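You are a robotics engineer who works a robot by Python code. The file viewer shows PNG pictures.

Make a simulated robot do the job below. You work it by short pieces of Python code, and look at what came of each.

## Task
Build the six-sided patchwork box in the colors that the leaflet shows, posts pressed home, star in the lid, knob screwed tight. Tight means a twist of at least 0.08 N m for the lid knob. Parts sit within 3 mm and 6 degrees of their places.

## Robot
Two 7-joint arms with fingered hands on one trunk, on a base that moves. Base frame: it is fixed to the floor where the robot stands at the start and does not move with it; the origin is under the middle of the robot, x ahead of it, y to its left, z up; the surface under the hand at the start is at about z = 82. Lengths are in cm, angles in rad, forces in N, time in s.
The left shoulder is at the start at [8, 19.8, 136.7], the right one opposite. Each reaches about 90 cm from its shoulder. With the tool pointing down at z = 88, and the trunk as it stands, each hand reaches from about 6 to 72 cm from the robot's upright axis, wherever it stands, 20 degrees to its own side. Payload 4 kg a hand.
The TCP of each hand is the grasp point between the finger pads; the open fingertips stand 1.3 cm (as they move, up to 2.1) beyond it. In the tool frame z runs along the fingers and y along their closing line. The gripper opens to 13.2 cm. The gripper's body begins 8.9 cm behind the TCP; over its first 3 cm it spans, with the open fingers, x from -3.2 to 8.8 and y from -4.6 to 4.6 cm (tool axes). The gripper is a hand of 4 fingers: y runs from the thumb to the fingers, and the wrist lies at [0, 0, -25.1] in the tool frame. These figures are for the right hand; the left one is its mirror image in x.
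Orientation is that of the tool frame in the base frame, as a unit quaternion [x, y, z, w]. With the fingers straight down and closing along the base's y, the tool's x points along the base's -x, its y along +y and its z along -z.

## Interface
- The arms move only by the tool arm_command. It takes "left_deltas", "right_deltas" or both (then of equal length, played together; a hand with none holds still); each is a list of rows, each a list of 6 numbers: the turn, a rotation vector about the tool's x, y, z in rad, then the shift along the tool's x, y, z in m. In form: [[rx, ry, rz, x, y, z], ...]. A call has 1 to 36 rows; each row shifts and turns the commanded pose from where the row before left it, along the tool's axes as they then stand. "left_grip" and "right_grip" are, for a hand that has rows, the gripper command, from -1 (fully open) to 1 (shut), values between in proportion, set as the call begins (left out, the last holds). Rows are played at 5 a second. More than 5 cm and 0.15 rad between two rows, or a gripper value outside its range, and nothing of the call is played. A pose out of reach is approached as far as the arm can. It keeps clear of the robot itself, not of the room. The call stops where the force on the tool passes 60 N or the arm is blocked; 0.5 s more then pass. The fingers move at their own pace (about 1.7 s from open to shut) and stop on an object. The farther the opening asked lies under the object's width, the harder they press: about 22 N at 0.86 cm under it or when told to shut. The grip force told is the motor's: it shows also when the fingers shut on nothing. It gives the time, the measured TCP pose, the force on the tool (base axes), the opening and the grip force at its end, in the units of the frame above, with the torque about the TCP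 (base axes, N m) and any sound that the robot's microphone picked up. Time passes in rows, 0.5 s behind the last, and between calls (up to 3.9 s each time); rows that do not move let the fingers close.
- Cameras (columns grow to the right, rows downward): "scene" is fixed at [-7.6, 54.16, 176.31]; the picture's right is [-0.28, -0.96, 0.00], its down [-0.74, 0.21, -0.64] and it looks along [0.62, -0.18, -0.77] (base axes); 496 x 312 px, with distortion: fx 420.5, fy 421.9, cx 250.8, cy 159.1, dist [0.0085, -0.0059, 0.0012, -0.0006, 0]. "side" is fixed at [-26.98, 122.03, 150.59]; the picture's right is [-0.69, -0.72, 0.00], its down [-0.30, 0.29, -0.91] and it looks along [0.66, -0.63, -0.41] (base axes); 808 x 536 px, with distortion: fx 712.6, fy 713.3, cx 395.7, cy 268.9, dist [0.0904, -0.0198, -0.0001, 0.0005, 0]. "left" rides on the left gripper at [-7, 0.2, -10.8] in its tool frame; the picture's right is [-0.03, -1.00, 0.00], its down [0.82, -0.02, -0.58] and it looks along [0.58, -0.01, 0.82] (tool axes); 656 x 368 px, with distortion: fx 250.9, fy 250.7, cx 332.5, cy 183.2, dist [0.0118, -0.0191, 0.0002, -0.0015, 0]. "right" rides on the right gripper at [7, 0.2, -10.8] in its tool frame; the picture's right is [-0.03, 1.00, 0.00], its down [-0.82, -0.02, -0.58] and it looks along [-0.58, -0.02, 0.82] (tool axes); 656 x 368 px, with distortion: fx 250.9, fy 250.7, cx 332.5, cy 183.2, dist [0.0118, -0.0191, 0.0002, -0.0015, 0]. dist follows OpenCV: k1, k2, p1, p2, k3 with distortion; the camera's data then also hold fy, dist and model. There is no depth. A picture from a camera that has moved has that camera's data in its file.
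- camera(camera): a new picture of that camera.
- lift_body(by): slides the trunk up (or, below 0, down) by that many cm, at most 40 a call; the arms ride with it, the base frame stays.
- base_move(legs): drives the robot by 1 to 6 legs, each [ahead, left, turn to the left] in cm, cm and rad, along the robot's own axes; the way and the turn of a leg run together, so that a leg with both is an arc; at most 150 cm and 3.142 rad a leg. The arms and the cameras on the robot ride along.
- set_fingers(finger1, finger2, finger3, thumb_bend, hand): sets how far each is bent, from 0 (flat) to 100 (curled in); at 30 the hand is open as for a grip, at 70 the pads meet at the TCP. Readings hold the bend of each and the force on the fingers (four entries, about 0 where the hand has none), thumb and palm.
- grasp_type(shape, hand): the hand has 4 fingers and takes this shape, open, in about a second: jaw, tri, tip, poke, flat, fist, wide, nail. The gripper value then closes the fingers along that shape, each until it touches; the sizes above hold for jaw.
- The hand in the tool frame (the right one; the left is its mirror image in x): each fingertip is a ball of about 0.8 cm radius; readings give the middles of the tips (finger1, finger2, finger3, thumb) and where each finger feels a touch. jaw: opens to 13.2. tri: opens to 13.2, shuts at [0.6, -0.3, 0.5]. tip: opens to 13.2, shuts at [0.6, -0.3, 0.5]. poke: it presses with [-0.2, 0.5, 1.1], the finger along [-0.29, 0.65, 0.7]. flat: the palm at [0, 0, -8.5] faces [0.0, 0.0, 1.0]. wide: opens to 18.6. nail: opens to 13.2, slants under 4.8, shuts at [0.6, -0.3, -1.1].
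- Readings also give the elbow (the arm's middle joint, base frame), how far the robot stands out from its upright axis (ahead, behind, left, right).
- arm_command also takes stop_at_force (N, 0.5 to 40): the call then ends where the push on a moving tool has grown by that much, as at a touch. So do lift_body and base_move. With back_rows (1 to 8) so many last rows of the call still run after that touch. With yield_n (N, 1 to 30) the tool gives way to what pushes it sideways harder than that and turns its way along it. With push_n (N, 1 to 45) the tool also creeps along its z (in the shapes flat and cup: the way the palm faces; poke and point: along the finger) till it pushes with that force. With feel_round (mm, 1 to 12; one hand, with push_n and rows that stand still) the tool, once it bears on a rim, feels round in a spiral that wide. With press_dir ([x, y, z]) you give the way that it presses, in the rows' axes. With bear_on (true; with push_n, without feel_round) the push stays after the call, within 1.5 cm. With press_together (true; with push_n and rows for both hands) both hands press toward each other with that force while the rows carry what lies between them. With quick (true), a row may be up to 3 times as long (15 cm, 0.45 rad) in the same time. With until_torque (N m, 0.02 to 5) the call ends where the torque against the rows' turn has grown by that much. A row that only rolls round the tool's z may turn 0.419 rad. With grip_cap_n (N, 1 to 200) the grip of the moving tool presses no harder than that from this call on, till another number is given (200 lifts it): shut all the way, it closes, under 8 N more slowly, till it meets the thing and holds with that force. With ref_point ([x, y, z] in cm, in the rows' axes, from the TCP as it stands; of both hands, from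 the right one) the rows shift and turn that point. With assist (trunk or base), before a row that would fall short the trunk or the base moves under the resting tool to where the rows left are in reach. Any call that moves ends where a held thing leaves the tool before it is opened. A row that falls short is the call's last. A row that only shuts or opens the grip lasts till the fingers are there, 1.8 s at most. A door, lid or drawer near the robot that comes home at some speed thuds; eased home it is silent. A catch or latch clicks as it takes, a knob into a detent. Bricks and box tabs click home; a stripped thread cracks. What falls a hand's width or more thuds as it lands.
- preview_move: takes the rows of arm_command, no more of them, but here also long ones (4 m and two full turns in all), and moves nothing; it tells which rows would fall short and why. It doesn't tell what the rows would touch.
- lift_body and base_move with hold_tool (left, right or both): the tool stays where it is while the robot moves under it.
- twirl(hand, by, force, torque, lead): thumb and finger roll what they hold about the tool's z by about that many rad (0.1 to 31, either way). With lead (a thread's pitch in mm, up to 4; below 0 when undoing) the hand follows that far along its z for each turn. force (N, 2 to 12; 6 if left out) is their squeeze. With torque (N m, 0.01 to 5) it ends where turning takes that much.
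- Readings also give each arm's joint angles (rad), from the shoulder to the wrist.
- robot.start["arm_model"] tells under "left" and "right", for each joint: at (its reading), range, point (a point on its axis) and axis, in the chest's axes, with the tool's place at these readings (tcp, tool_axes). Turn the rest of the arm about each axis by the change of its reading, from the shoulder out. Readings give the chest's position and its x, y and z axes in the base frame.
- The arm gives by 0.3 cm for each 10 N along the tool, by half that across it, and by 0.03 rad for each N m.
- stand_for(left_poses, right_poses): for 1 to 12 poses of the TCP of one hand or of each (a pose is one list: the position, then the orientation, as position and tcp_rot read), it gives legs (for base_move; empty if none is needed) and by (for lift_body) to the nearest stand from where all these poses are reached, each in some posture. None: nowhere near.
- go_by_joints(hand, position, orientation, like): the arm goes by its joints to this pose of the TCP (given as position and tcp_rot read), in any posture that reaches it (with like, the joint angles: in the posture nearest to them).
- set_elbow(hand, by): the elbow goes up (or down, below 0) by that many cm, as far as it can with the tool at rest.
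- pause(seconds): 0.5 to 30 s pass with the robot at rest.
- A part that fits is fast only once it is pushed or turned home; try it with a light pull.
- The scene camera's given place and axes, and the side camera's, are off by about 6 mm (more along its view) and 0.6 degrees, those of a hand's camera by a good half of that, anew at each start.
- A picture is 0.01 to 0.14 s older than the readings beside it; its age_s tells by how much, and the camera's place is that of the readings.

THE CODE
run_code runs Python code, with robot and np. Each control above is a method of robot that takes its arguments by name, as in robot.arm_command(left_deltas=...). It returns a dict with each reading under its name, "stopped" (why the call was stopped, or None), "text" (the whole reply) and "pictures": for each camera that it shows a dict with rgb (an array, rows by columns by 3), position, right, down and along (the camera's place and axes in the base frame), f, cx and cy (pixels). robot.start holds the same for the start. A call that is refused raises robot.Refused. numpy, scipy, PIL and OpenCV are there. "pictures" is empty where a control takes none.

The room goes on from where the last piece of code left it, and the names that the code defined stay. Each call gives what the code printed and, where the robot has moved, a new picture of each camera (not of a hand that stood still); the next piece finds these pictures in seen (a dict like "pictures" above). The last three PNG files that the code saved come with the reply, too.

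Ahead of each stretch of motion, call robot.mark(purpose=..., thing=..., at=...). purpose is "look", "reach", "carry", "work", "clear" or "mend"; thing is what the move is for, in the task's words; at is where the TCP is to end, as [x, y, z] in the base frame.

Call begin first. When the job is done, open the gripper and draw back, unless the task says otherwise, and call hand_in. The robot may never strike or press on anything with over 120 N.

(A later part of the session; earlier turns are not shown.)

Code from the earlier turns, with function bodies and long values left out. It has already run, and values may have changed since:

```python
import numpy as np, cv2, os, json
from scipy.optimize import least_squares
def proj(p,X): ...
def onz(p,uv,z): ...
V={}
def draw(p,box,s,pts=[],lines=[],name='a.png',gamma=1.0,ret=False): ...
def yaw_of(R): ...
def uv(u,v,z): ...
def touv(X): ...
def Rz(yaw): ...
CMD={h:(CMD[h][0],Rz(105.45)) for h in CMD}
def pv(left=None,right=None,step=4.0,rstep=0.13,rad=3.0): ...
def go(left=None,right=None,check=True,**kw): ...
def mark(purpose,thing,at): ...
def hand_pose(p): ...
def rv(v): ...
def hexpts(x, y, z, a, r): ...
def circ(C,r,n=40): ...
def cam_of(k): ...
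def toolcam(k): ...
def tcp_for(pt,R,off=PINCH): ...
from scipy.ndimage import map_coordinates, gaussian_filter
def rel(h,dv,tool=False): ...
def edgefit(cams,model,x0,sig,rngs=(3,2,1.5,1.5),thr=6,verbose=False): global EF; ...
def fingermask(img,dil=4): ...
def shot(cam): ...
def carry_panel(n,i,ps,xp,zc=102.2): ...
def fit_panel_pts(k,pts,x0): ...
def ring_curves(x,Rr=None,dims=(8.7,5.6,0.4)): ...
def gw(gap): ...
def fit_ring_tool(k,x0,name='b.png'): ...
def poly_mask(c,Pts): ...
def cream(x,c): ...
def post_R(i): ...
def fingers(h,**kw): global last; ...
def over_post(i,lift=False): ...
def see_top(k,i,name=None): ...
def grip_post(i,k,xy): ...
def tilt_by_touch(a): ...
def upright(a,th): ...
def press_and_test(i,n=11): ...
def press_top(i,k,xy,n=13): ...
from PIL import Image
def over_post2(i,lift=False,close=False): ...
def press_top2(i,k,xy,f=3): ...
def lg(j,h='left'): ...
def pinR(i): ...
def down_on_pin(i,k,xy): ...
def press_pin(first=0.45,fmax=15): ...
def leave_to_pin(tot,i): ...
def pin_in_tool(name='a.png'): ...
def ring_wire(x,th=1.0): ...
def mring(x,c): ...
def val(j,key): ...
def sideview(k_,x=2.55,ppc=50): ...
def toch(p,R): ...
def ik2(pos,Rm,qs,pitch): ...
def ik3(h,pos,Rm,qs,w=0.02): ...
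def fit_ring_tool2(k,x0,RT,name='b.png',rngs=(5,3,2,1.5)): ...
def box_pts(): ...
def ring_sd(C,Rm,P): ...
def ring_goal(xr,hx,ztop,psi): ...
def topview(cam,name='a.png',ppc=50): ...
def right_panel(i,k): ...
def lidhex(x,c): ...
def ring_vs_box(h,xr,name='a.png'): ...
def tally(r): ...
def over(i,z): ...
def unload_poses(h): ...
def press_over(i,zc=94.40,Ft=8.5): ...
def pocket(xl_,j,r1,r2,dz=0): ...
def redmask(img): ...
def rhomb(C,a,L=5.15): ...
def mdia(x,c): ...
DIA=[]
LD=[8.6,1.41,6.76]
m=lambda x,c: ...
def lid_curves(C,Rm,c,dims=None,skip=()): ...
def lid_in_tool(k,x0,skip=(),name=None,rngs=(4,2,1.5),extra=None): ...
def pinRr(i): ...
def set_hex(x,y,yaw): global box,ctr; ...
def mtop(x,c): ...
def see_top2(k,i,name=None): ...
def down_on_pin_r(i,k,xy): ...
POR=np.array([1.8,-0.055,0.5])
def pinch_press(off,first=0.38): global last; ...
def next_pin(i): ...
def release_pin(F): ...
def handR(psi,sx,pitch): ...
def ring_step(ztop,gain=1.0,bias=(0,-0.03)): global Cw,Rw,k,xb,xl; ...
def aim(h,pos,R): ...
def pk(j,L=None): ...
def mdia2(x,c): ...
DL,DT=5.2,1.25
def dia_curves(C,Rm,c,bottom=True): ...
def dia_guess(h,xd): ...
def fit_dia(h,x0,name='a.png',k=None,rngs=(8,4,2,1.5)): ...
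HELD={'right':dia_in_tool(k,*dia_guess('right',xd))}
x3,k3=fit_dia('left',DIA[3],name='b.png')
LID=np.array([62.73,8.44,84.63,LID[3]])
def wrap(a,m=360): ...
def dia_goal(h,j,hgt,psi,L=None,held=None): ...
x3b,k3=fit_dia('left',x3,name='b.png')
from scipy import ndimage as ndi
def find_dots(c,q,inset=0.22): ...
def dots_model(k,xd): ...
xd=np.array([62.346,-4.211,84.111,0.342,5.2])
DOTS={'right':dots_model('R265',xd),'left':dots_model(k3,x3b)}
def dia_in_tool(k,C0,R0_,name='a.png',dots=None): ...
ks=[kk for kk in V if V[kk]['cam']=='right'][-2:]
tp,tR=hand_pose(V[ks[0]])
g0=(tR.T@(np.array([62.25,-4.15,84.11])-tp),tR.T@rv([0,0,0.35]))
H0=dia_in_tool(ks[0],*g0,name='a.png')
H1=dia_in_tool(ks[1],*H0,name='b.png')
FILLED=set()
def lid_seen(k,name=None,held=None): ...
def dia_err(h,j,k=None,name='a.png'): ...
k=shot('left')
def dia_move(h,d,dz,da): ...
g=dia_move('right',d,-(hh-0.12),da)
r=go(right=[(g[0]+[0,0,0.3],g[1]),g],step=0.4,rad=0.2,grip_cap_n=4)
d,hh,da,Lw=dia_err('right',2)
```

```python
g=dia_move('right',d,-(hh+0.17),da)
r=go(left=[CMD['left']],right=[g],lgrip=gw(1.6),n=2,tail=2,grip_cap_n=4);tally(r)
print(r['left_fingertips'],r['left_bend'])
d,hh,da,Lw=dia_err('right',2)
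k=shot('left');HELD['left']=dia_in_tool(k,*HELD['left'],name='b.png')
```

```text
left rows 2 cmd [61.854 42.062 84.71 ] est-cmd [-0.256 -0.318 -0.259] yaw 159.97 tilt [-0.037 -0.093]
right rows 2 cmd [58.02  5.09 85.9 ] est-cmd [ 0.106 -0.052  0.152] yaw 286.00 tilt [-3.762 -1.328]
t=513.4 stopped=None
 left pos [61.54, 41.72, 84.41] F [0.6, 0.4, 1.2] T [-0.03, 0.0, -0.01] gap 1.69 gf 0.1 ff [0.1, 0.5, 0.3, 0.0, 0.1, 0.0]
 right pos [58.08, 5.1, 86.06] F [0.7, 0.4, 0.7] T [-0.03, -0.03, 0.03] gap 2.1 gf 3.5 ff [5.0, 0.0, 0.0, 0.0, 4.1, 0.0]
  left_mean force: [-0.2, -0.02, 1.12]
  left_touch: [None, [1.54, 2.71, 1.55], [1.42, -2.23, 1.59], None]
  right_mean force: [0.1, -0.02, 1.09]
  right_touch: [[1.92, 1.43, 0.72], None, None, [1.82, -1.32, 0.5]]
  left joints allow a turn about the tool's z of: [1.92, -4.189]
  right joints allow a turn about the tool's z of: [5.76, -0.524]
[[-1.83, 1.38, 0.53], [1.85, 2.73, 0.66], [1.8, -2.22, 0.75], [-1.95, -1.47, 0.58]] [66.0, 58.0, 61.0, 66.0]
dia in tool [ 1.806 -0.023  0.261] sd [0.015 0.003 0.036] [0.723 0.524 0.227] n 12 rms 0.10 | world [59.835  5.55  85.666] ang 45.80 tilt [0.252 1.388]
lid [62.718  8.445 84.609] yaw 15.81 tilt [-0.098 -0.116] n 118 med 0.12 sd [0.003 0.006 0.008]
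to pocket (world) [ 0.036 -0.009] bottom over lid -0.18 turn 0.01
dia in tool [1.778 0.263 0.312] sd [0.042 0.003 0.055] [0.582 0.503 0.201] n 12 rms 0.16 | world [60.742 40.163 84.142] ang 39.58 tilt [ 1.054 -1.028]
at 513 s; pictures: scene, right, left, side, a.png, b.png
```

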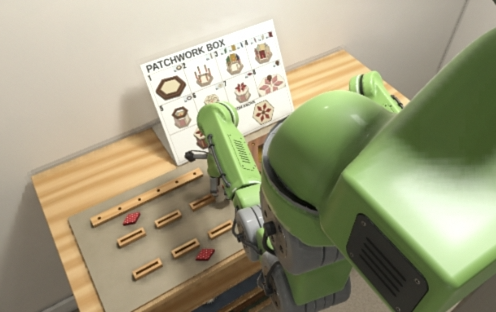

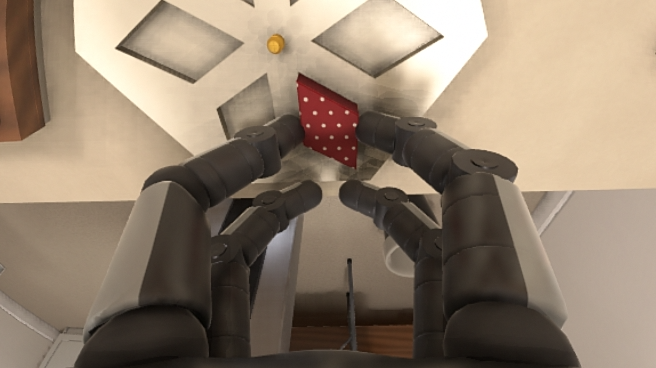

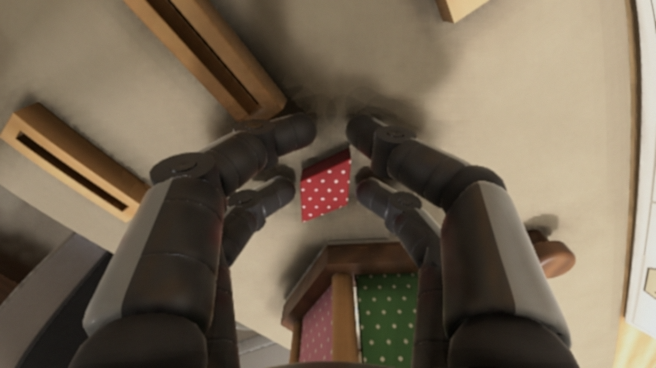

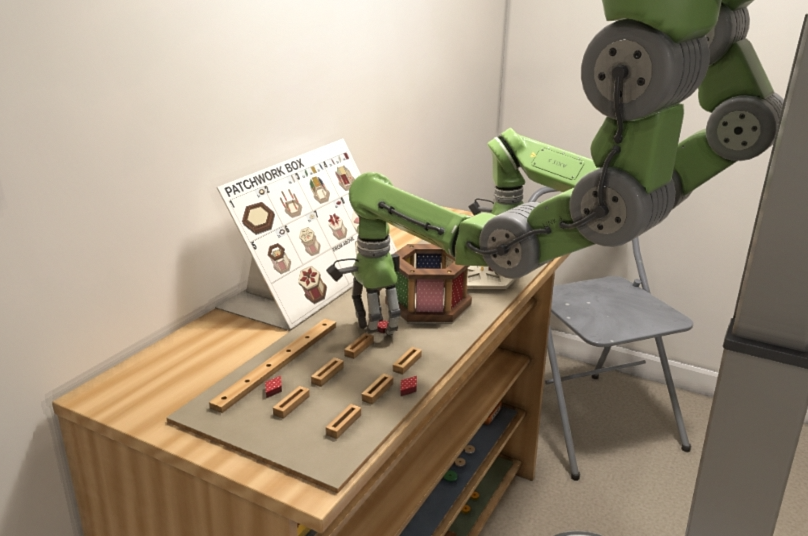

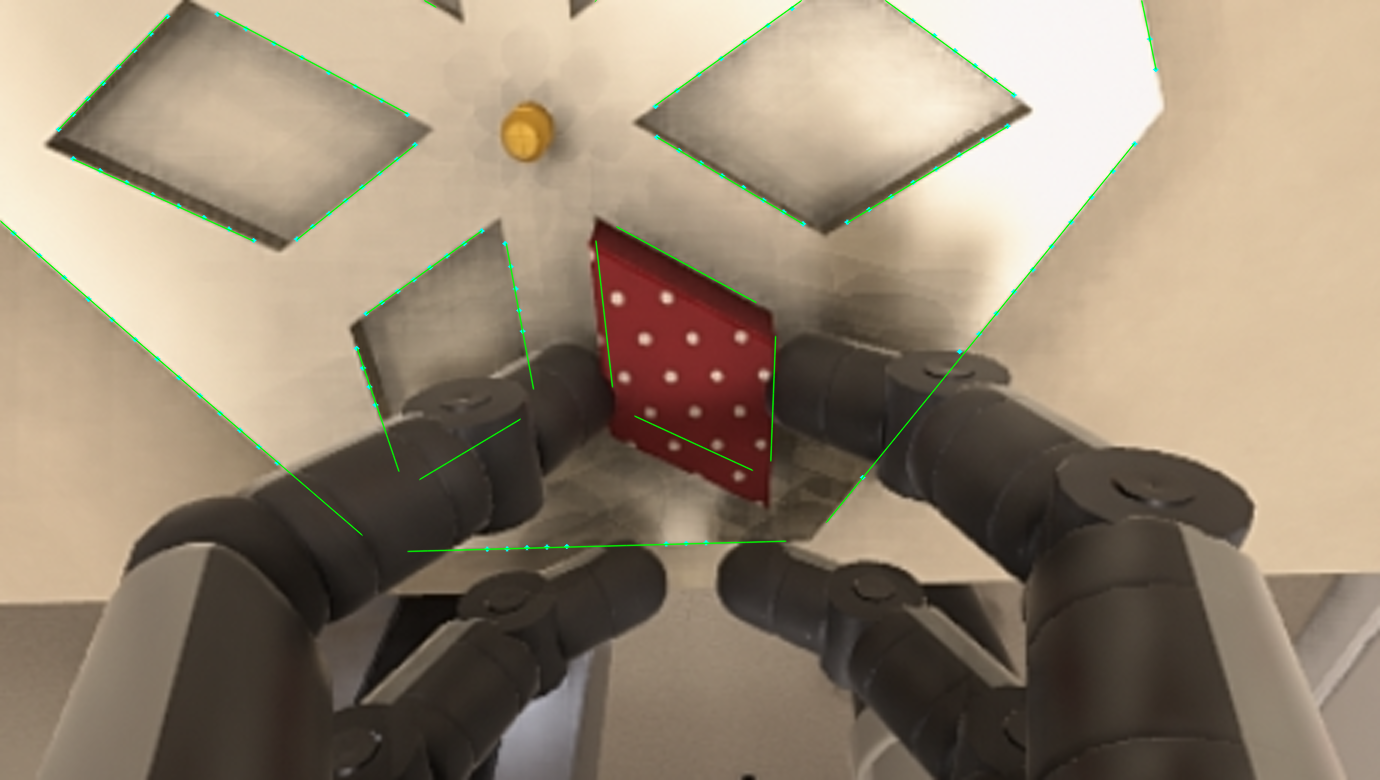

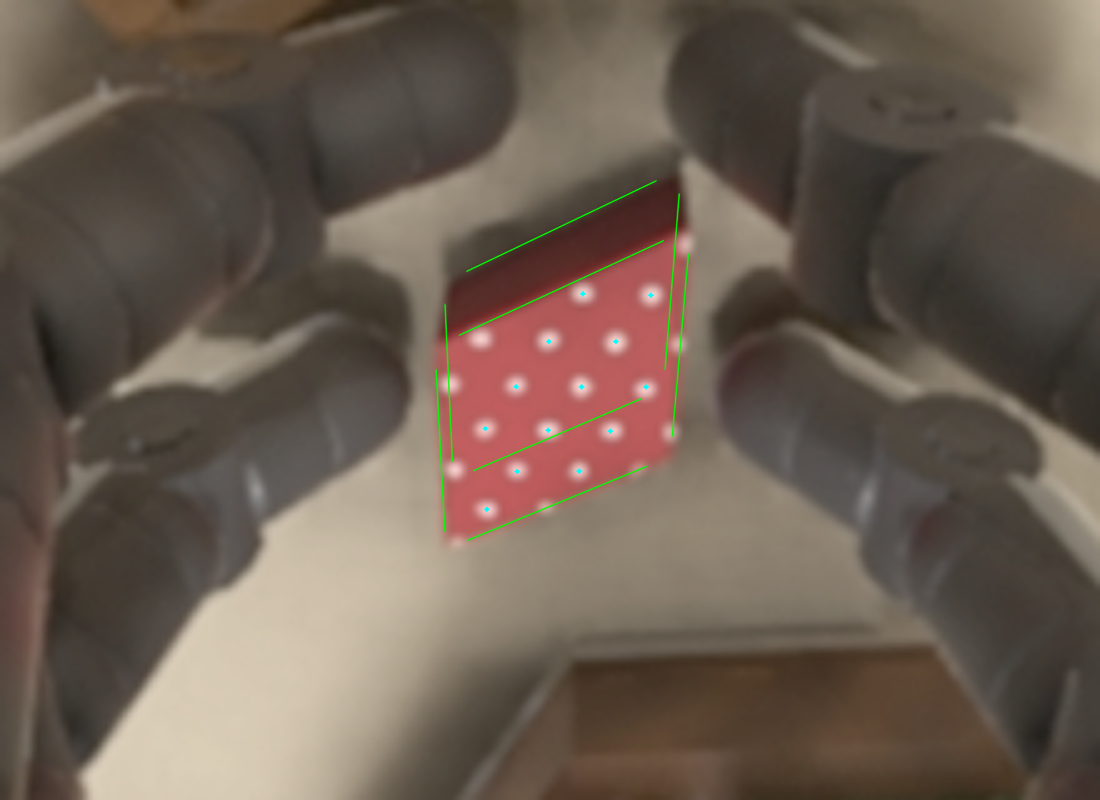

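```python
mark('clear','diamond',CMD['right'][0]+[0,0,0.12])
r=go(left=[rel('left',[0,0,0.13])],right=[rel('right',[0,0,0.12])],lgrip=gw(0.8),rgrip=gw(3.6),n=1,tail=3,grip_cap_n=4);tally(r)
print(r['left_fingertips'],r['left_bend'])
Hs=HELD['right'];HELD['right']=(Hs[0]+[0,0,0.45],Hs[1])
d,hh,da,Lw=dia_err('right',2)
k=shot('left');HELD['left']=dia_in_tool(k,HELD['left'][0]+[0,0,0.12],HELD['left'][1],name='b.png')
```

```text
left rows 1 cmd [61.854 42.062 84.84 ] est-cmd [-0.263 -0.136 -0.305] yaw 159.85 tilt [-0.106 -0.174]
right rows 1 cmd [58.02  5.09 86.02] est-cmd [ 0.063 -0.053  0.153] yaw 286.00 tilt [-3.882 -1.266]
t=514.7 stopped=None
 left pos [61.48, 41.91, 84.49] F [-0.8, -0.2, 0.7] T [-0.01, -0.02, 0.0] gap 0.89 gf 0.0 ff [0.1, 6.6, 6.5, 0.0, 0.0, 0.0]
 right pos [58.05, 5.14, 86.13] F [0.5, -0.2, -0.2] T [0.01, 0.0, -0.03] gap 3.5 gf 0.1 ff [0.0, 0.0, 0.0, 0.1, 0.1, 0.0]
  left_mean force: [-0.57, 0.05, 0.18]
  left_touch: [None, [1.82, 1.31, 0.63], [1.85, -1.2, 0.78], None]
  right_mean force: [-0.29, -0.01, 0.02]
  left joints allow a turn about the tool's z of: [1.92, -4.189]
  right joints allow a turn about the tool's z of: [5.76, -0.524]
[[-1.77, 1.1, 0.56], [1.81, 1.75, 0.7], [1.8, -1.96, 0.68], [-1.85, -1.24, 0.49]] [68.0, 63.0, 63.0, 67.0]
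dia in tool [ 1.827 -0.072  0.86 ] sd [0.023 0.005 0.059] [0.768 0.68  0.189] n 12 rms 0.08 | world [59.757  5.589 85.186] ang 45.77 tilt [0.043 0.131]
lid [62.661  8.47  84.634] yaw 15.79 tilt [ 0.021 -0.143] n 123 med 0.12 sd [0.003 0.006 0.008]
to pocket (world) [ 0.05  -0.048] bottom over lid -0.69 turn 0.02
numpy/_core/fromnumeric.py:3860: RuntimeWarning: Mean of empty slice.
  return _methods._mean(a, axis=axis, dtype=dtype,
numpy/_core/_methods.py:144: RuntimeWarning: invalid value encountered in scalar divide
  ret = ret.dtype.type(ret / rcount)
dia in tool [1.778 0.263 0.432] sd [0.3  0.3  0.15] [3.438 3.438 3.438] n 0 rms nan | world [60.731 40.347 84.109] ang 39.45 tilt [ 1.121 -0.95 ]
at 515 s; pictures: scene, right, left, side, a.png, b.png
```

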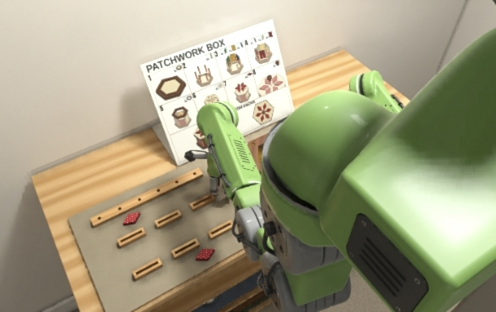

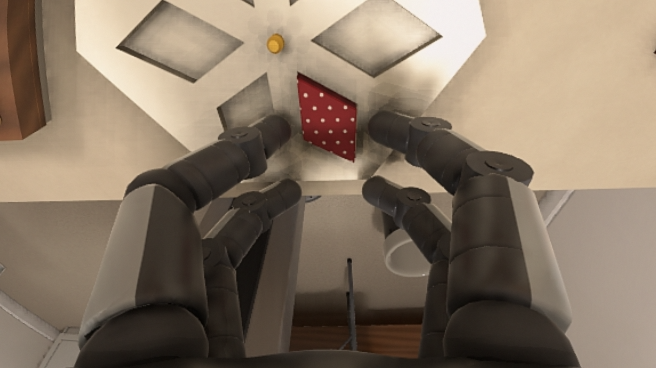

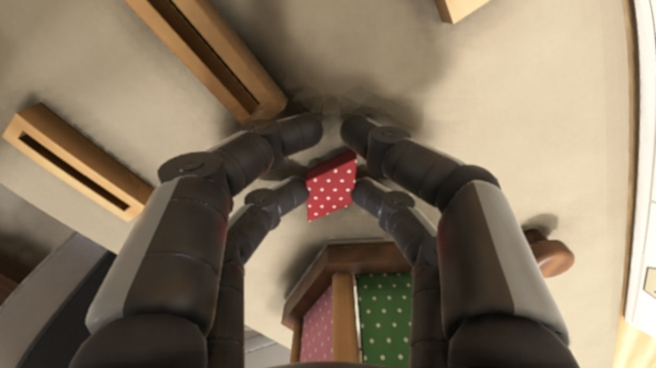

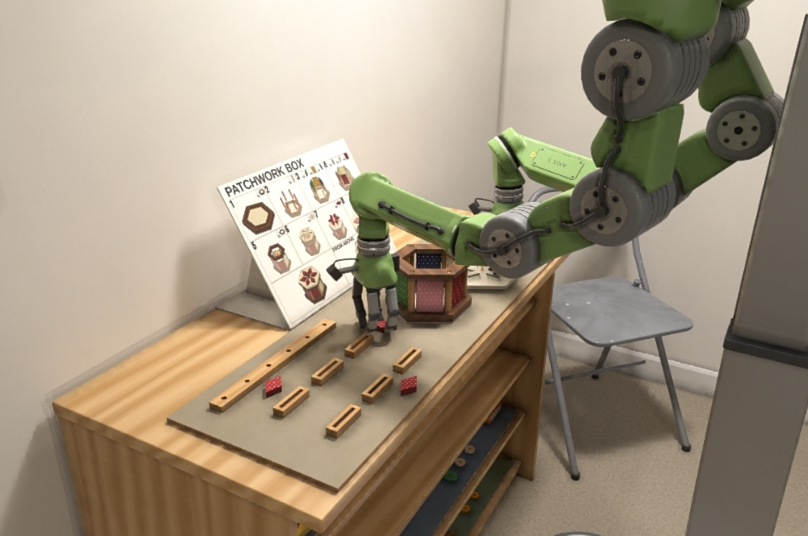

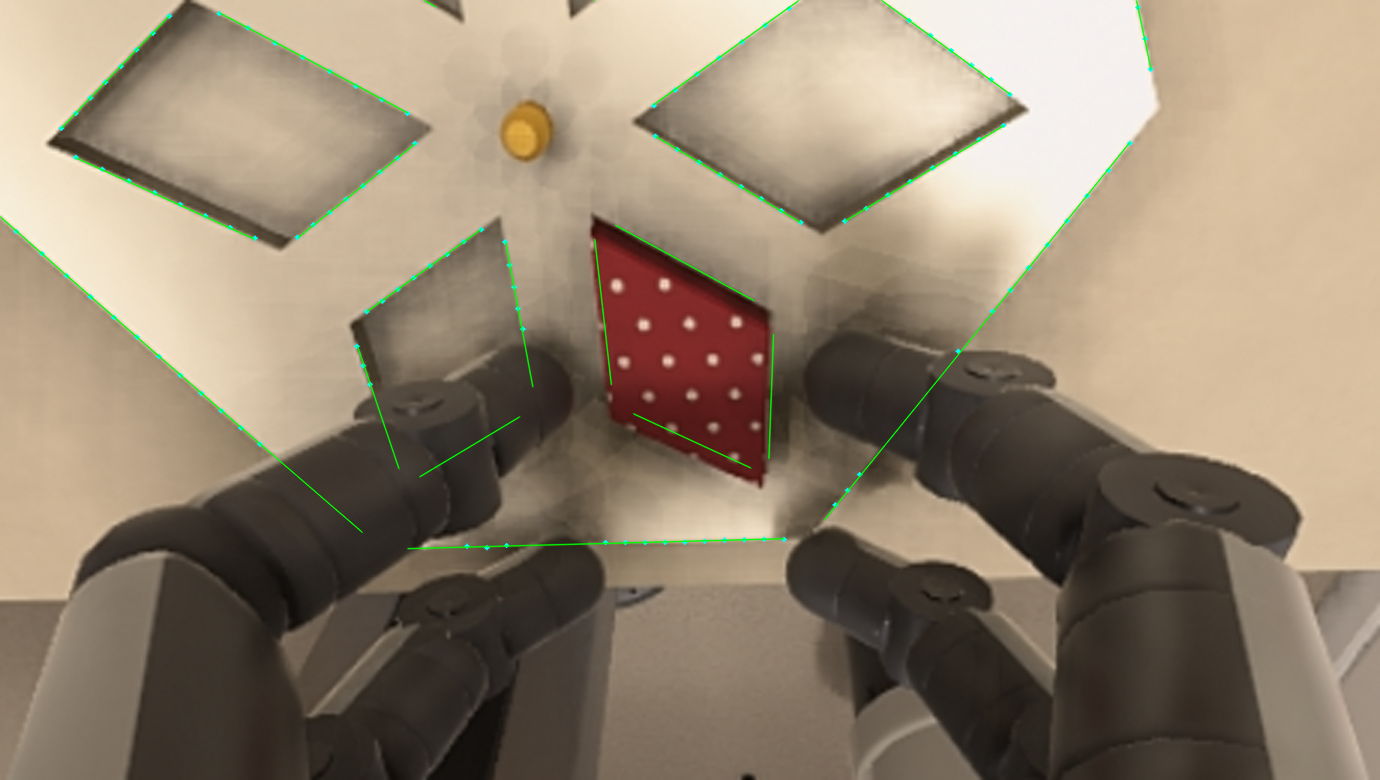

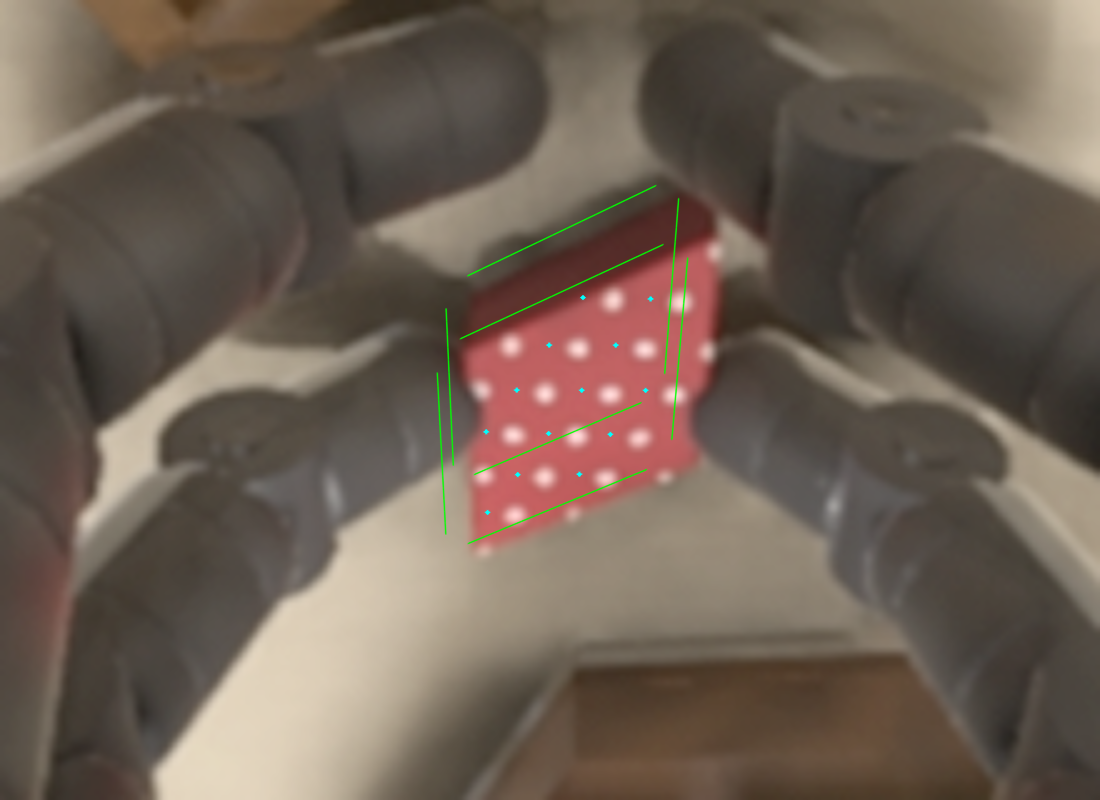

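```python
FILLED.add(2)
HELD['left']=dia_in_tool(k,HELD['left'][0]+[0,-0.33,0],HELD['left'][1],name='b.png')
LID=np.array([62.72,8.42,84.62,np.radians(15.8)])
gl=dia_goal('left',3,0.9,285.8);pl,Rl=CMD['left'];print(touv(gl[0]),yaw_of(gl[1]))
WL=[(pl+[0,0,5],Rl),(uv(-1,13.5,96.6),Rz(175)),(uv(-10.5,4,96.8),Rz(210)),(uv(-11,-8,96.8),Rz(250)),(np.r_[gl[0][:2],96.2],gl[1]),gl]
pr,Rr=CMD['right']
R1=handR(np.degrees(DIA[1][3])+120,1,4);p1=tcp_for([*DIA[1][:2],87.3],R1,POR)
WR=[(pr+[0,0,3],handR(281,1,4)),((pr+p1)/2*[1,1,0]+[0,0,89.5],handR(200,1,4)),(np.r_[p1[:2],89],handR(120,1,4)),(p1,R1)]
print(pv(left=WL,right=WR,step=3.5,rstep=0.135,rad=2.5))
```

```text
dia in tool [ 1.757 -0.05   0.348] sd [0.033 0.003 0.043] [0.503 0.381 0.21 ] n 13 rms 0.10 | world [61.032 40.258 84.193] ang 39.62 tilt [ 0.098 -0.645]
[ -8.929 -16.351  87.416] 285.9343398797929
(27, 'every row is in reach\nleft fingertips at the last pose, as now bent (base frame): [[55.8, 7.2, 86.9], [59.4, 7.5, 86.7], [58.4, 11.1, 86.7], [55.0, 9.4, 86.9]]\nright fingertips at the last pose, as now bent (base frame): [[69.3, -8.6, 87.6], [72.9, -8.8, 87.9], [72.7, -13.8, 87.9], [69.1, -13.8, 87.6]]')
at 515 s; pictures: scene, side, b.png
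```

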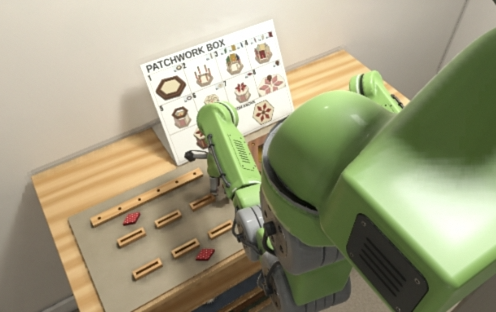

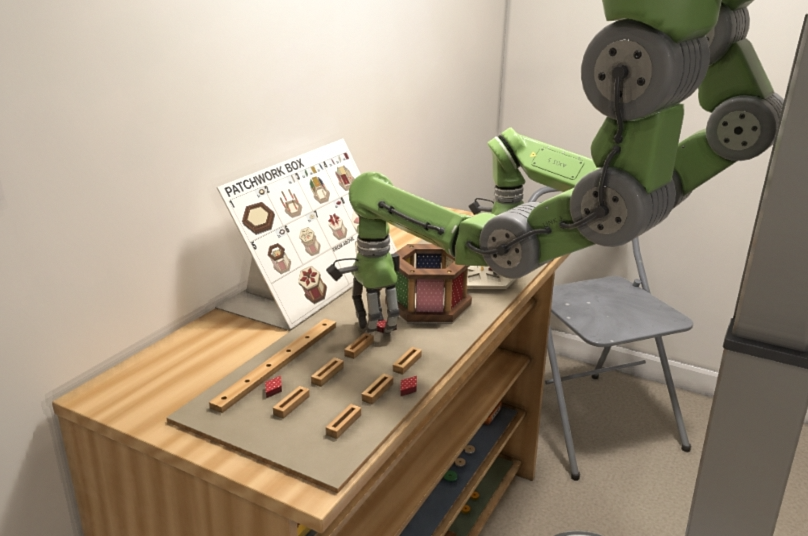

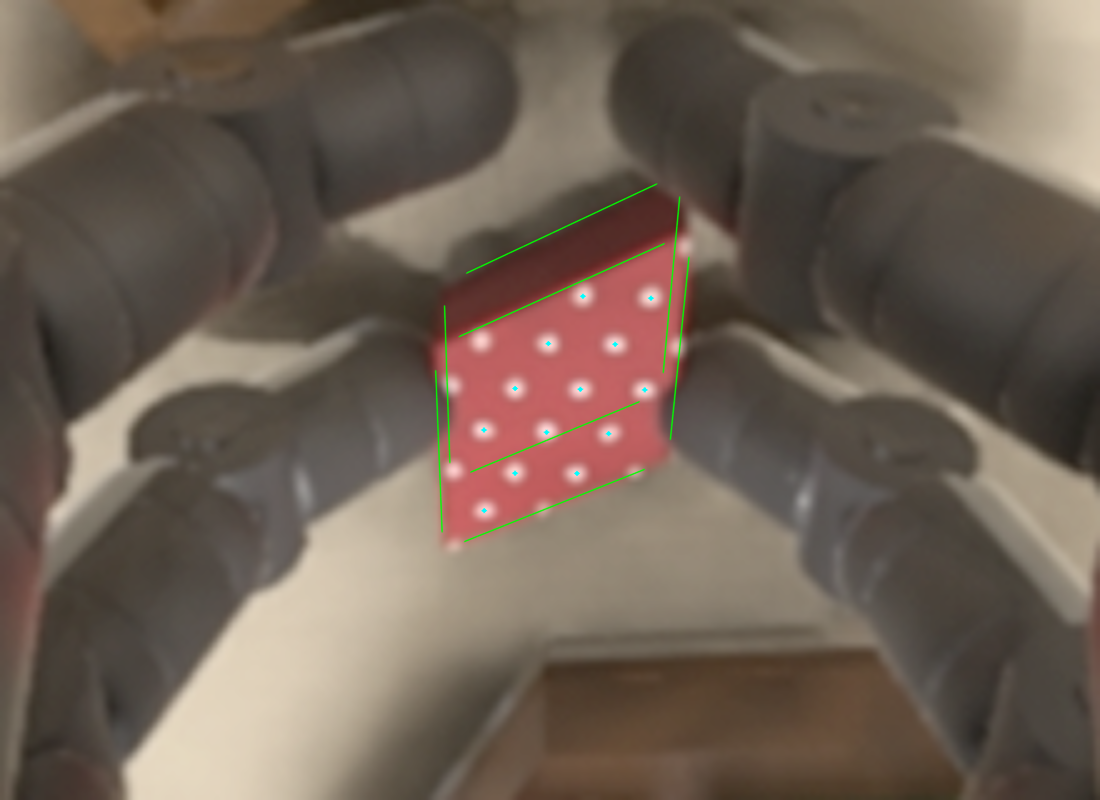

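```python
mark('carry','diamond',gl[0])
r=go(left=WL,right=WR,step=3.5,rstep=0.135,rad=2.5,grip_cap_n=4,check=False);tally(r)
d,hh,da,Lw=dia_err('left',3)
x1,k1=fit_dia('right',DIA[1],name='b.png')
```

```text
left rows 27 cmd [57.339  9.026 87.416] est-cmd [-0.2   -0.331 -0.031] yaw 286.00 tilt [-0.202 -0.601]
right rows 27 cmd [ 70.781 -11.334  87.924] est-cmd [0.161 0.033 0.334] yaw 87.85 tilt [ 4.448 -0.413]
t=520.7 stopped=None
 left pos [57.13, 8.64, 87.33] F [-0.8, 0.3, -0.4] T [-0.02, -0.01, -0.04] gap 0.93 gf 0.0 ff [0.0, 23.8, 23.9, 0.1, 0.1, 0.1]
 right pos [70.91, -11.21, 88.21] F [-1.1, 0.4, -0.2] T [-0.01, 0.02, -0.01] gap 3.51 gf 0.1 ff [0.0, 0.0, 0.0, 0.1, 0.0, 0.1]
  left_touch: [None, [1.77, 1.32, 0.72], [1.79, -1.27, 0.69], None]
  left joints allow a turn about the tool's z of: [4.887, -1.222]
  right joints allow a turn about the tool's z of: [2.443, -3.665]
dia in tool [ 1.771 -0.035  0.303] sd [0.043 0.003 0.056] [0.595 0.457 0.188] n 12 rms 0.14 | world [58.83   9.213 87.071] ang 165.82 tilt [1.029 0.87 ]
lid [62.584  8.513 84.575] yaw 15.70 tilt [0.112 0.168] n 116 med 0.28 sd [0.015 0.014 0.023]
to pocket (world) [-0.188  0.333] bottom over lid 1.24 turn -0.11
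fit [ 69.089 -11.346  84.085  -0.583   5.2     1.25 ] n 56 med res px 0.11
deg -33.39415637603982
at 521 s; pictures: scene, right, left, side, a.png, b.png
```

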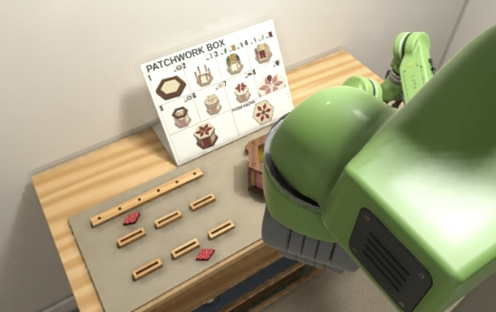

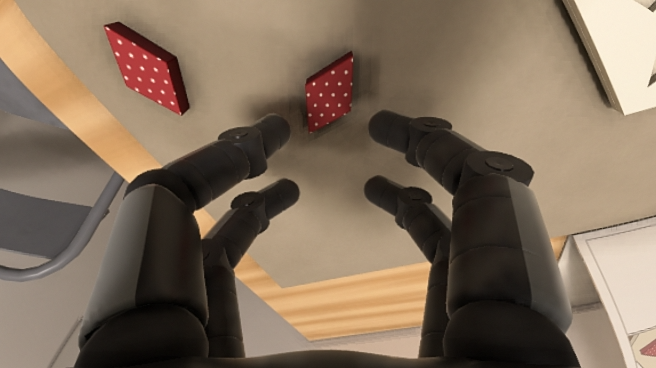

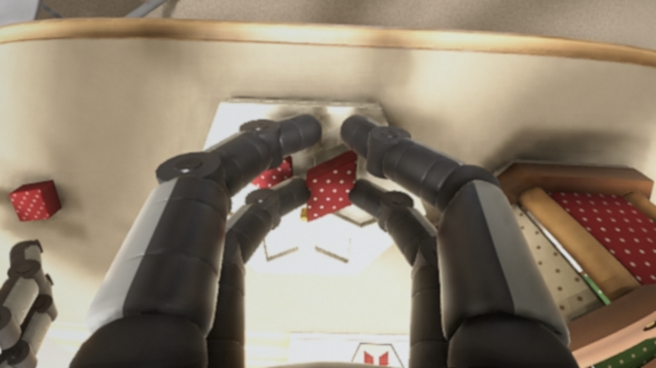

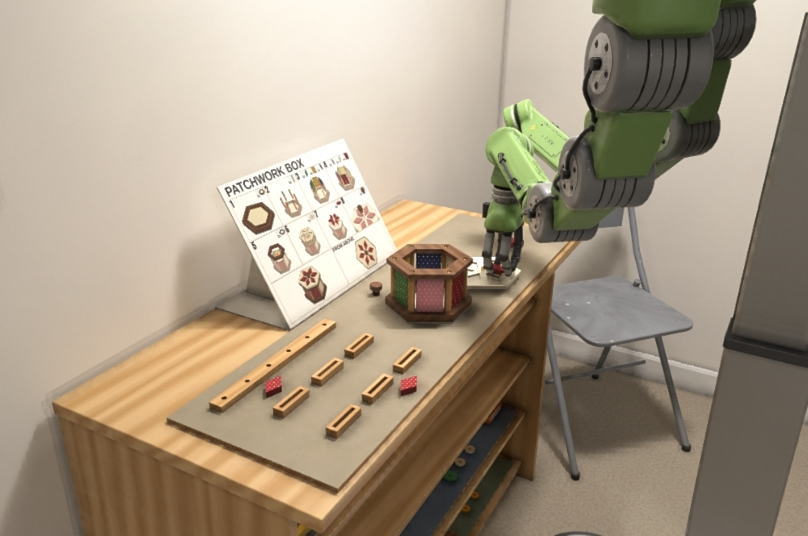

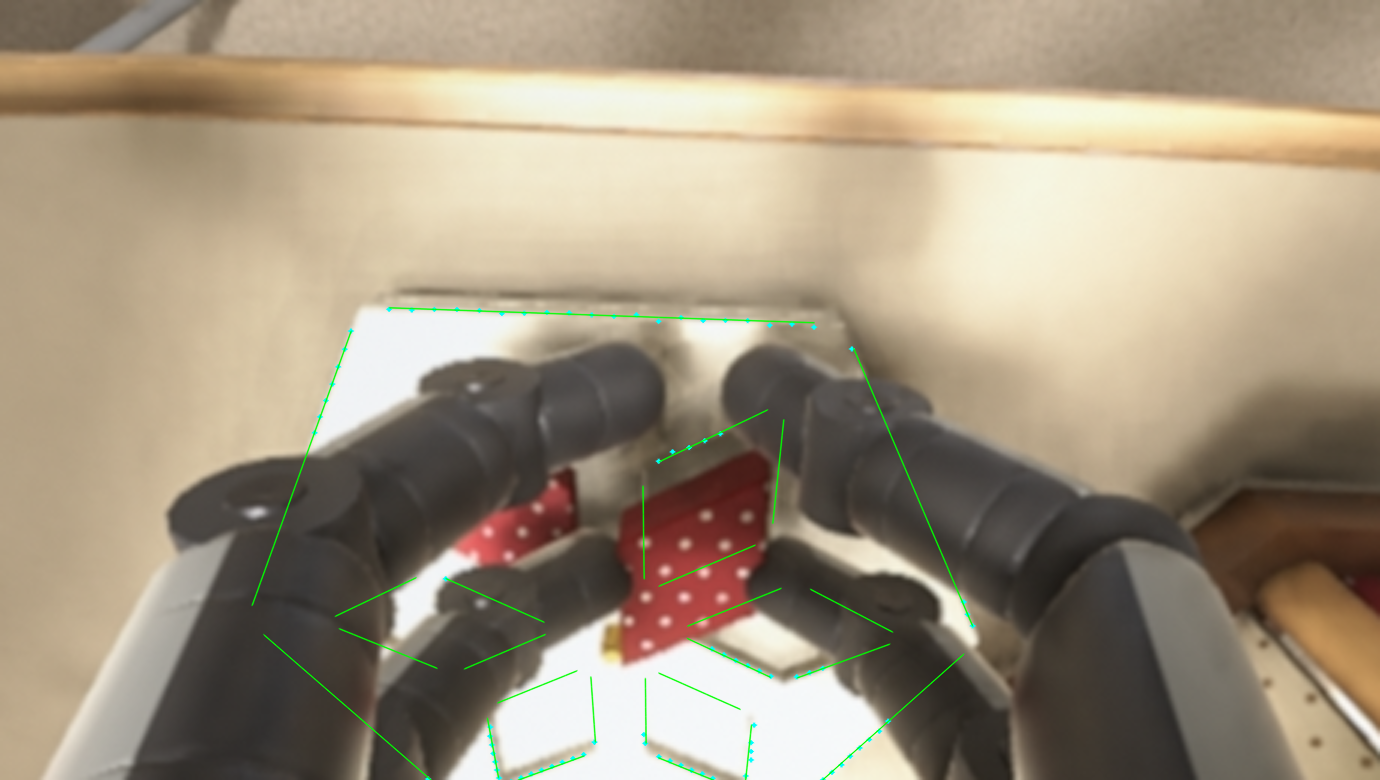

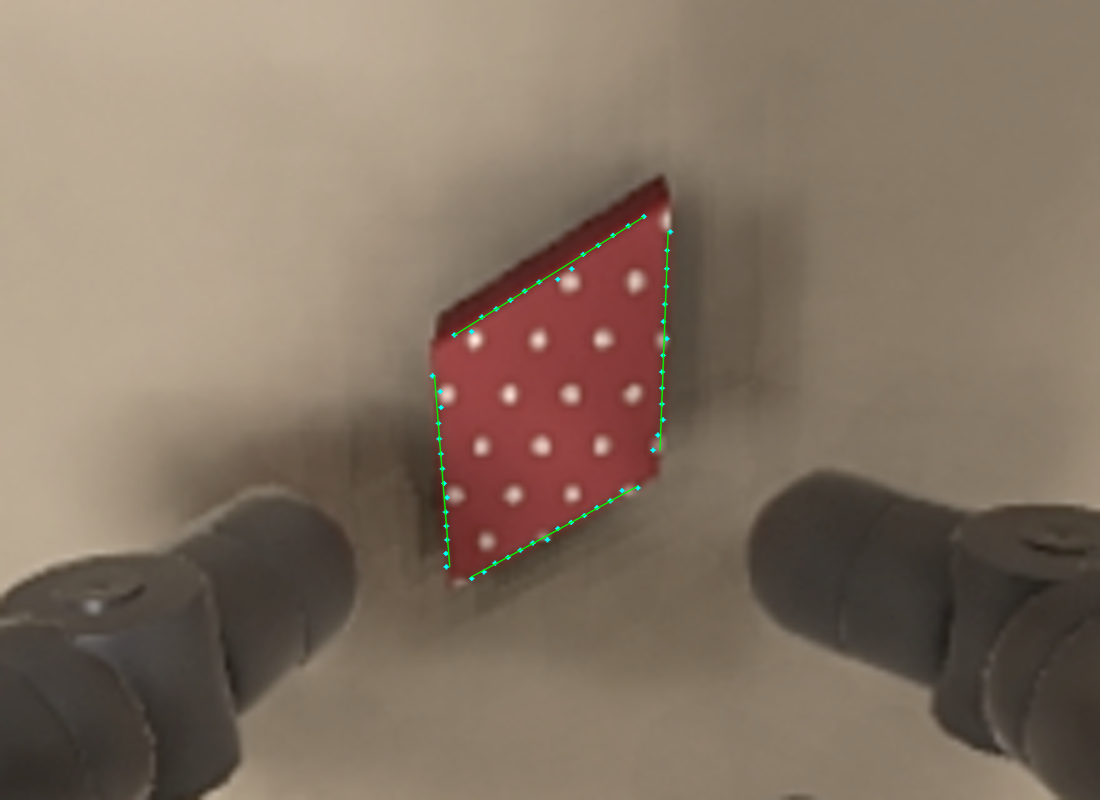

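```python
def lattice_fit(D):
    sgn=1 if abs(np.sort(np.abs(D[:,1]))[:4].mean())>0 and D[np.argsort(np.abs(D[:,1]))[:4],1].mean()>0 else -1
    E=D[:,:2]*sgn
    jj=np.round((E[:,1]+0.515)/0.613);ii=np.round((E[:,0]-0.035)/0.705-0.5*jj)
    G=np.c_[ii+0.5*jj,jj*3**.5/2]
    f=lambda x:((G@np.array([[np.cos(x[3]),np.sin(x[3])],[-np.sin(x[3]),np.cos(x[3])]]))*x[2]+x[:2]-E).ravel()
    s=least_squares(f,[0,-.5,.7,0]);return sgn,s.x,np.sqrt(np.mean(s.fun**2)),G
D1m=dots_model(k1,x1)
for D in(DOTS['right'],DOTS['left'],D1m,dots_model('R263',np.array([62.268,-4.231,84.14,0.346,5.2])),dots_model([kk for kk in V if V[kk]['cam']=='left' and int(kk[1:])==267][0],x3)):
    sg,x,e_,G=lattice_fit(D);print(sg,x[:2],'%.4f %.2f'%(x[2],np.degrees(x[3])),'%.4f'%e_,len(D))
print([kk for kk in V][-16:])
```

```text
1 [ 0.038 -0.516] 0.7082 -0.17 0.0035 12
-1 [ 0.023 -0.5  ] 0.7022 0.20 0.0062 13
1 [ 0.031 -0.506] 0.7089 -0.01 0.0037 12
1 [ 0.03  -0.506] 0.7040 -0.26 0.0030 12
-1 [ 0.021 -0.502] 0.6995 0.19 0.0084 12
['L262', 'R263', 'side264', 'R265', 'R266', 'L267', 'L268', 'R269', 'L270', 'R271', 'R272', 'L273', 'R274', 'L275', 'L276', 'R277']
at 521 s; pictures: none, as the robot has not moved
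```

```python
def ideal_dots(D):
    sg,x,e_,G=lattice_fit(D);return np.c_[sg*(G*0.7075+[0.03,-0.507]),np.zeros(len(G))]
DOTS['left']=ideal_dots(DOTS['left']);DOTS['right']=ideal_dots(D1m)
d,hh,da,Lw=dia_err('left',3,'L276',name=None)
gl=dia_move('left',d,-(hh-0.25),da)
def pick_goal(h,x,psi_hint,off,pitch,sx,deep=0.27):
    a=np.degrees(x[3]);cands=np.array([a+60+60*i for i in(0,1,3,4)]);psi=psi_hint+wrap(cands-psi_hint)[np.abs(wrap(cands-psi_hint)).argmin()]
    R=handR(psi,sx,pitch);return aim(h,tcp_for([x[0],x[1],x[2]-deep],R,off),R)
gr=pick_goal('right',x1,87,POR,4,1,0.22);print(gr[0],yaw_of(gr[1]))
mark('carry','diamond',gl[0])
r=go(left=[(gl[0]+[0,0,0.5],gl[1]),gl],right=[(gr[0]+[0,0,1.5],gr[1]),gr],step=1.2,rad=0.5,grip_cap_n=4);tally(r)
d,hh,da,Lw=dia_err('left',3)
x1b,k1=fit_dia('right',x1,name='b.png');print(dia_guess('right',x1b)[0])
```

```text
dia in tool [ 1.805 -0.043  0.347] sd [0.033 0.002 0.043] [0.729 0.494 0.224] n 12 rms 0.08 | world [58.861  9.23  87.026] ang 166.19 tilt [1.49  0.674]
lid [62.584  8.513 84.575] yaw 15.70 tilt [0.112 0.168] n 116 med 0.28 sd [0.015 0.014 0.023]
to pocket (world) [-0.208  0.312] bottom over lid 1.20 turn -0.49
[ 70.688 -11.428  84.155] 86.06457425100642
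left rows 5 cmd [57.126  9.353 86.47 ] est-cmd [-0.104 -0.272 -0.098] yaw 285.55 tilt [-0.233 -0.62 ]
right rows 5 cmd [ 70.688 -11.428  84.155] est-cmd [ 0.195 -0.009  0.365] yaw 86.71 tilt [ 3.834 -0.282]
t=522.2 stopped=None
 left pos [57.0, 9.11, 86.31] F [0.1, -0.6, -0.1] T [0.03, -0.01, -0.02] gap 0.93 gf 0.0 ff [0.0, 23.9, 23.7, 0.0, 0.0, 0.1]
 right pos [70.93, -11.43, 84.59] F [1.1, -0.2, 1.4] T [0.0, 0.06, 0.01] gap 3.55 gf 0.0 ff [1.2, 0.0, 0.0, 0.0, 0.1, 0.1]
  left_touch: [None, [1.8, 1.35, 0.72], [1.85, -1.3, 0.78], None]
  right_touch: [[2.31, 2.46, 1.36], None, None, None]
  left joints allow a turn about the tool's z of: [4.887, -1.222]
  right joints allow a turn about the tool's z of: [2.269, -3.665]
dia in tool [ 1.818 -0.043  0.365] sd [0.032 0.002 0.042] [0.627 0.459 0.181] n 12 rms 0.08 | world [58.761  9.606 85.994] ang 165.70 tilt [1.381 0.677]
lid [62.683  8.519 84.531] yaw 15.93 tilt [-0.014 -0.056] n 107 med 0.28 sd [0.019 0.022 0.029]
to pocket (world) [-0.018 -0.078] bottom over lid 0.21 turn 0.23
fit [ 69.074 -11.423  84.166  -0.581   5.2     1.257] n 65 med res px 0.11
deg -33.30478571327192
[ 1.827 -0.09   0.232]
at 522 s; pictures: scene, right, left, side, a.png, b.png
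```

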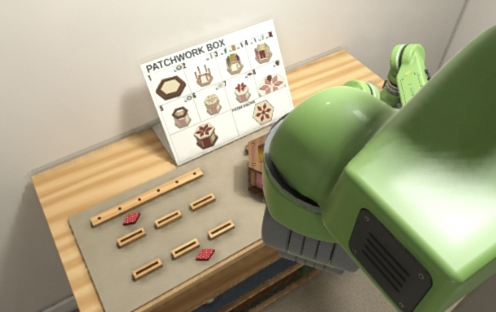

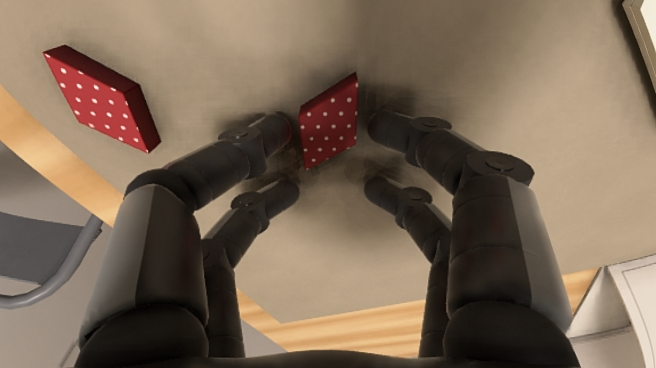

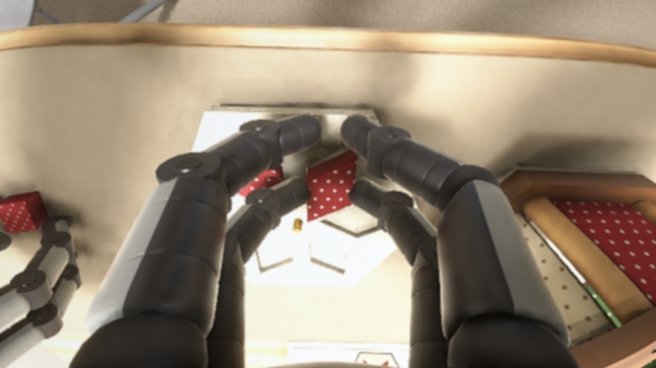

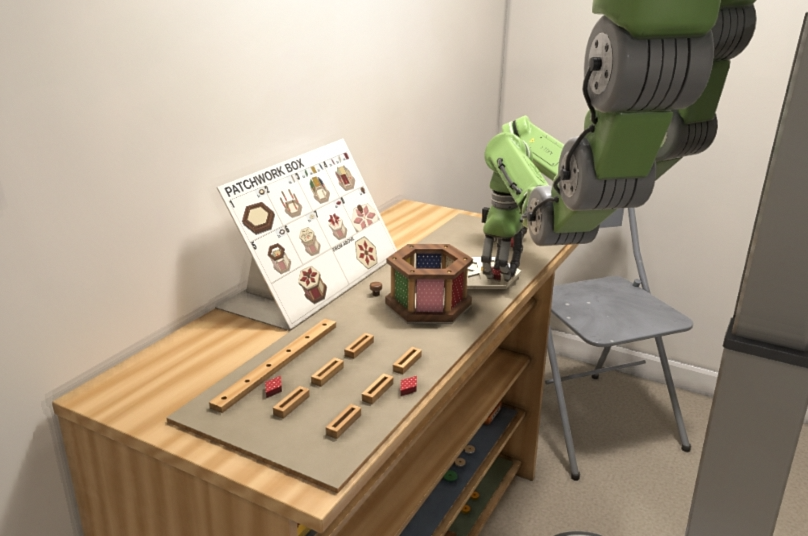

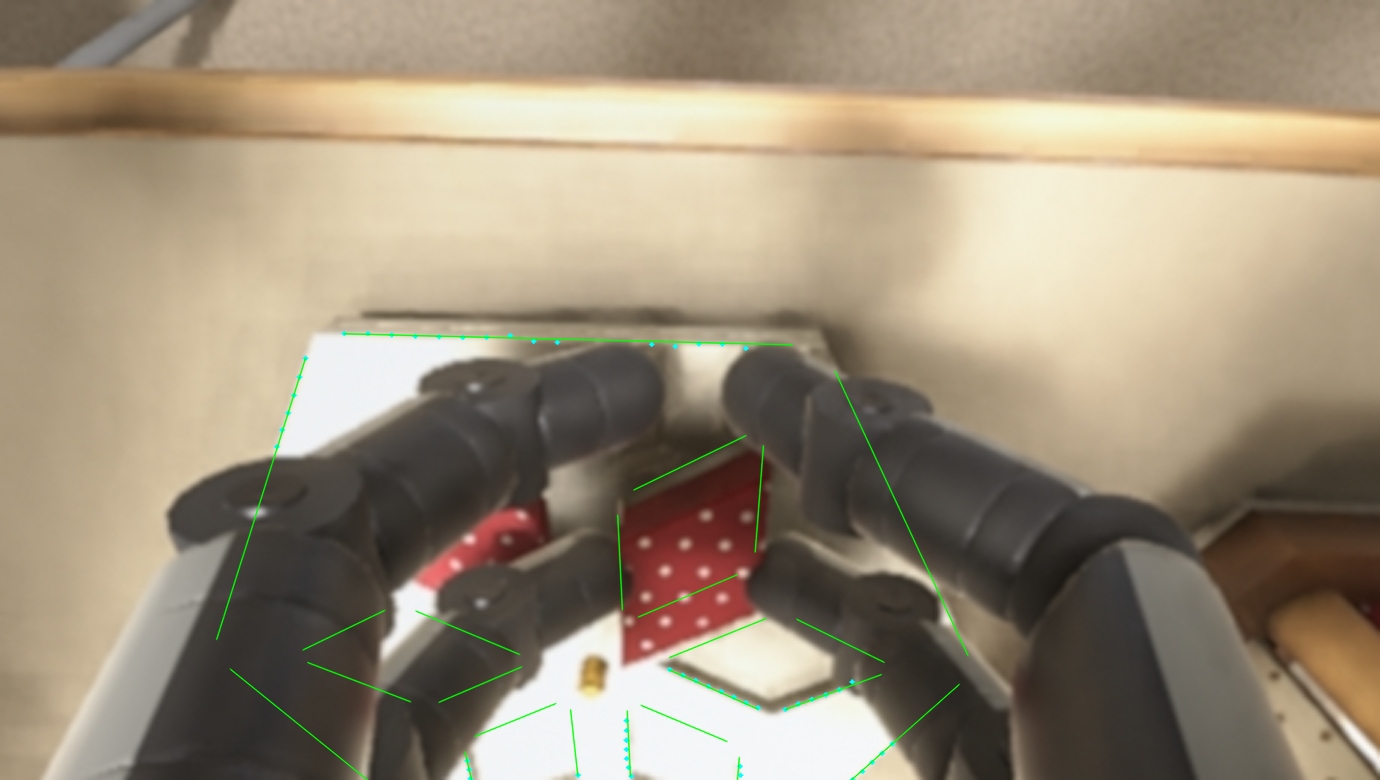

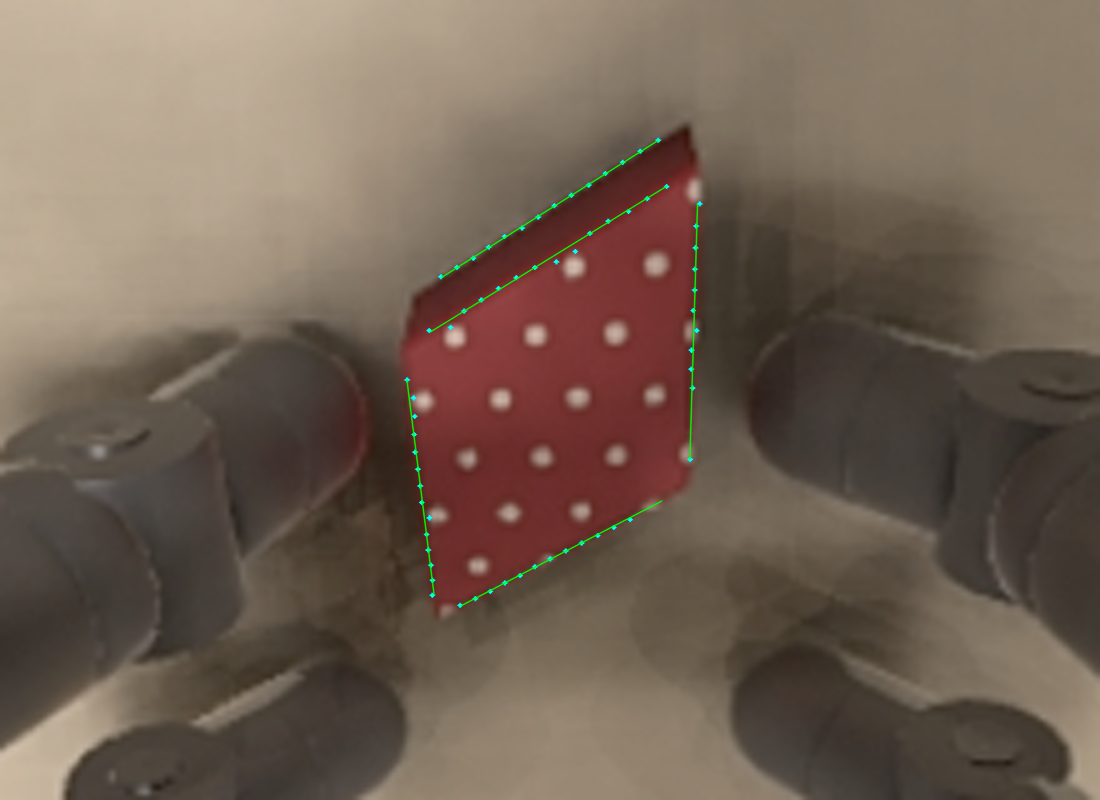

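```python
kL=[kk for kk in V if V[kk]['cam']=='left'][-1]
V['Lx']=dict(V[kL]);V['Lx']['rgb']=np.mean([robot.camera(camera='left')['pictures']['left']['rgb'] for i in range(10)],0).astype(np.uint8)
C,Rm,Lw=lid_seen('Lx',None,HELD['left']);c=toolcam('Lx')
Ls=[proj(c,C+pocket([0,0,0,0],j,LD[1],LD[2])[[0,1,2,3,0]]@Rm.T) for j in range(6)]+[proj(c,C+hexpts(0,0,0,0,8.6)[[0,1,2,3,4,5,0]]@Rm.T)]
Ls+=[proj(c,C+circ([0,0,z],0.3)@Rm.T) for z in(0,0.85)]
a=draw(c,(270,130,390,240),8,name='a.png',gamma=0.6,ret=True);b=draw(c,(270,130,390,240),8,[],Ls,gamma=0.6,ret=True)
Image.fromarray(np.hstack([a,b])).save('a.png')
draw(c,(180,90,440,300),5,EF['pts'][0],Ls,name='b.png',gamma=2.0)
```

```text
lid [62.679  8.52  84.532] yaw 15.95 tilt [-0.04  -0.052] n 107 med 0.29 sd [0.019 0.022 0.029]
at 522 s; pictures: a.png, b.png
```

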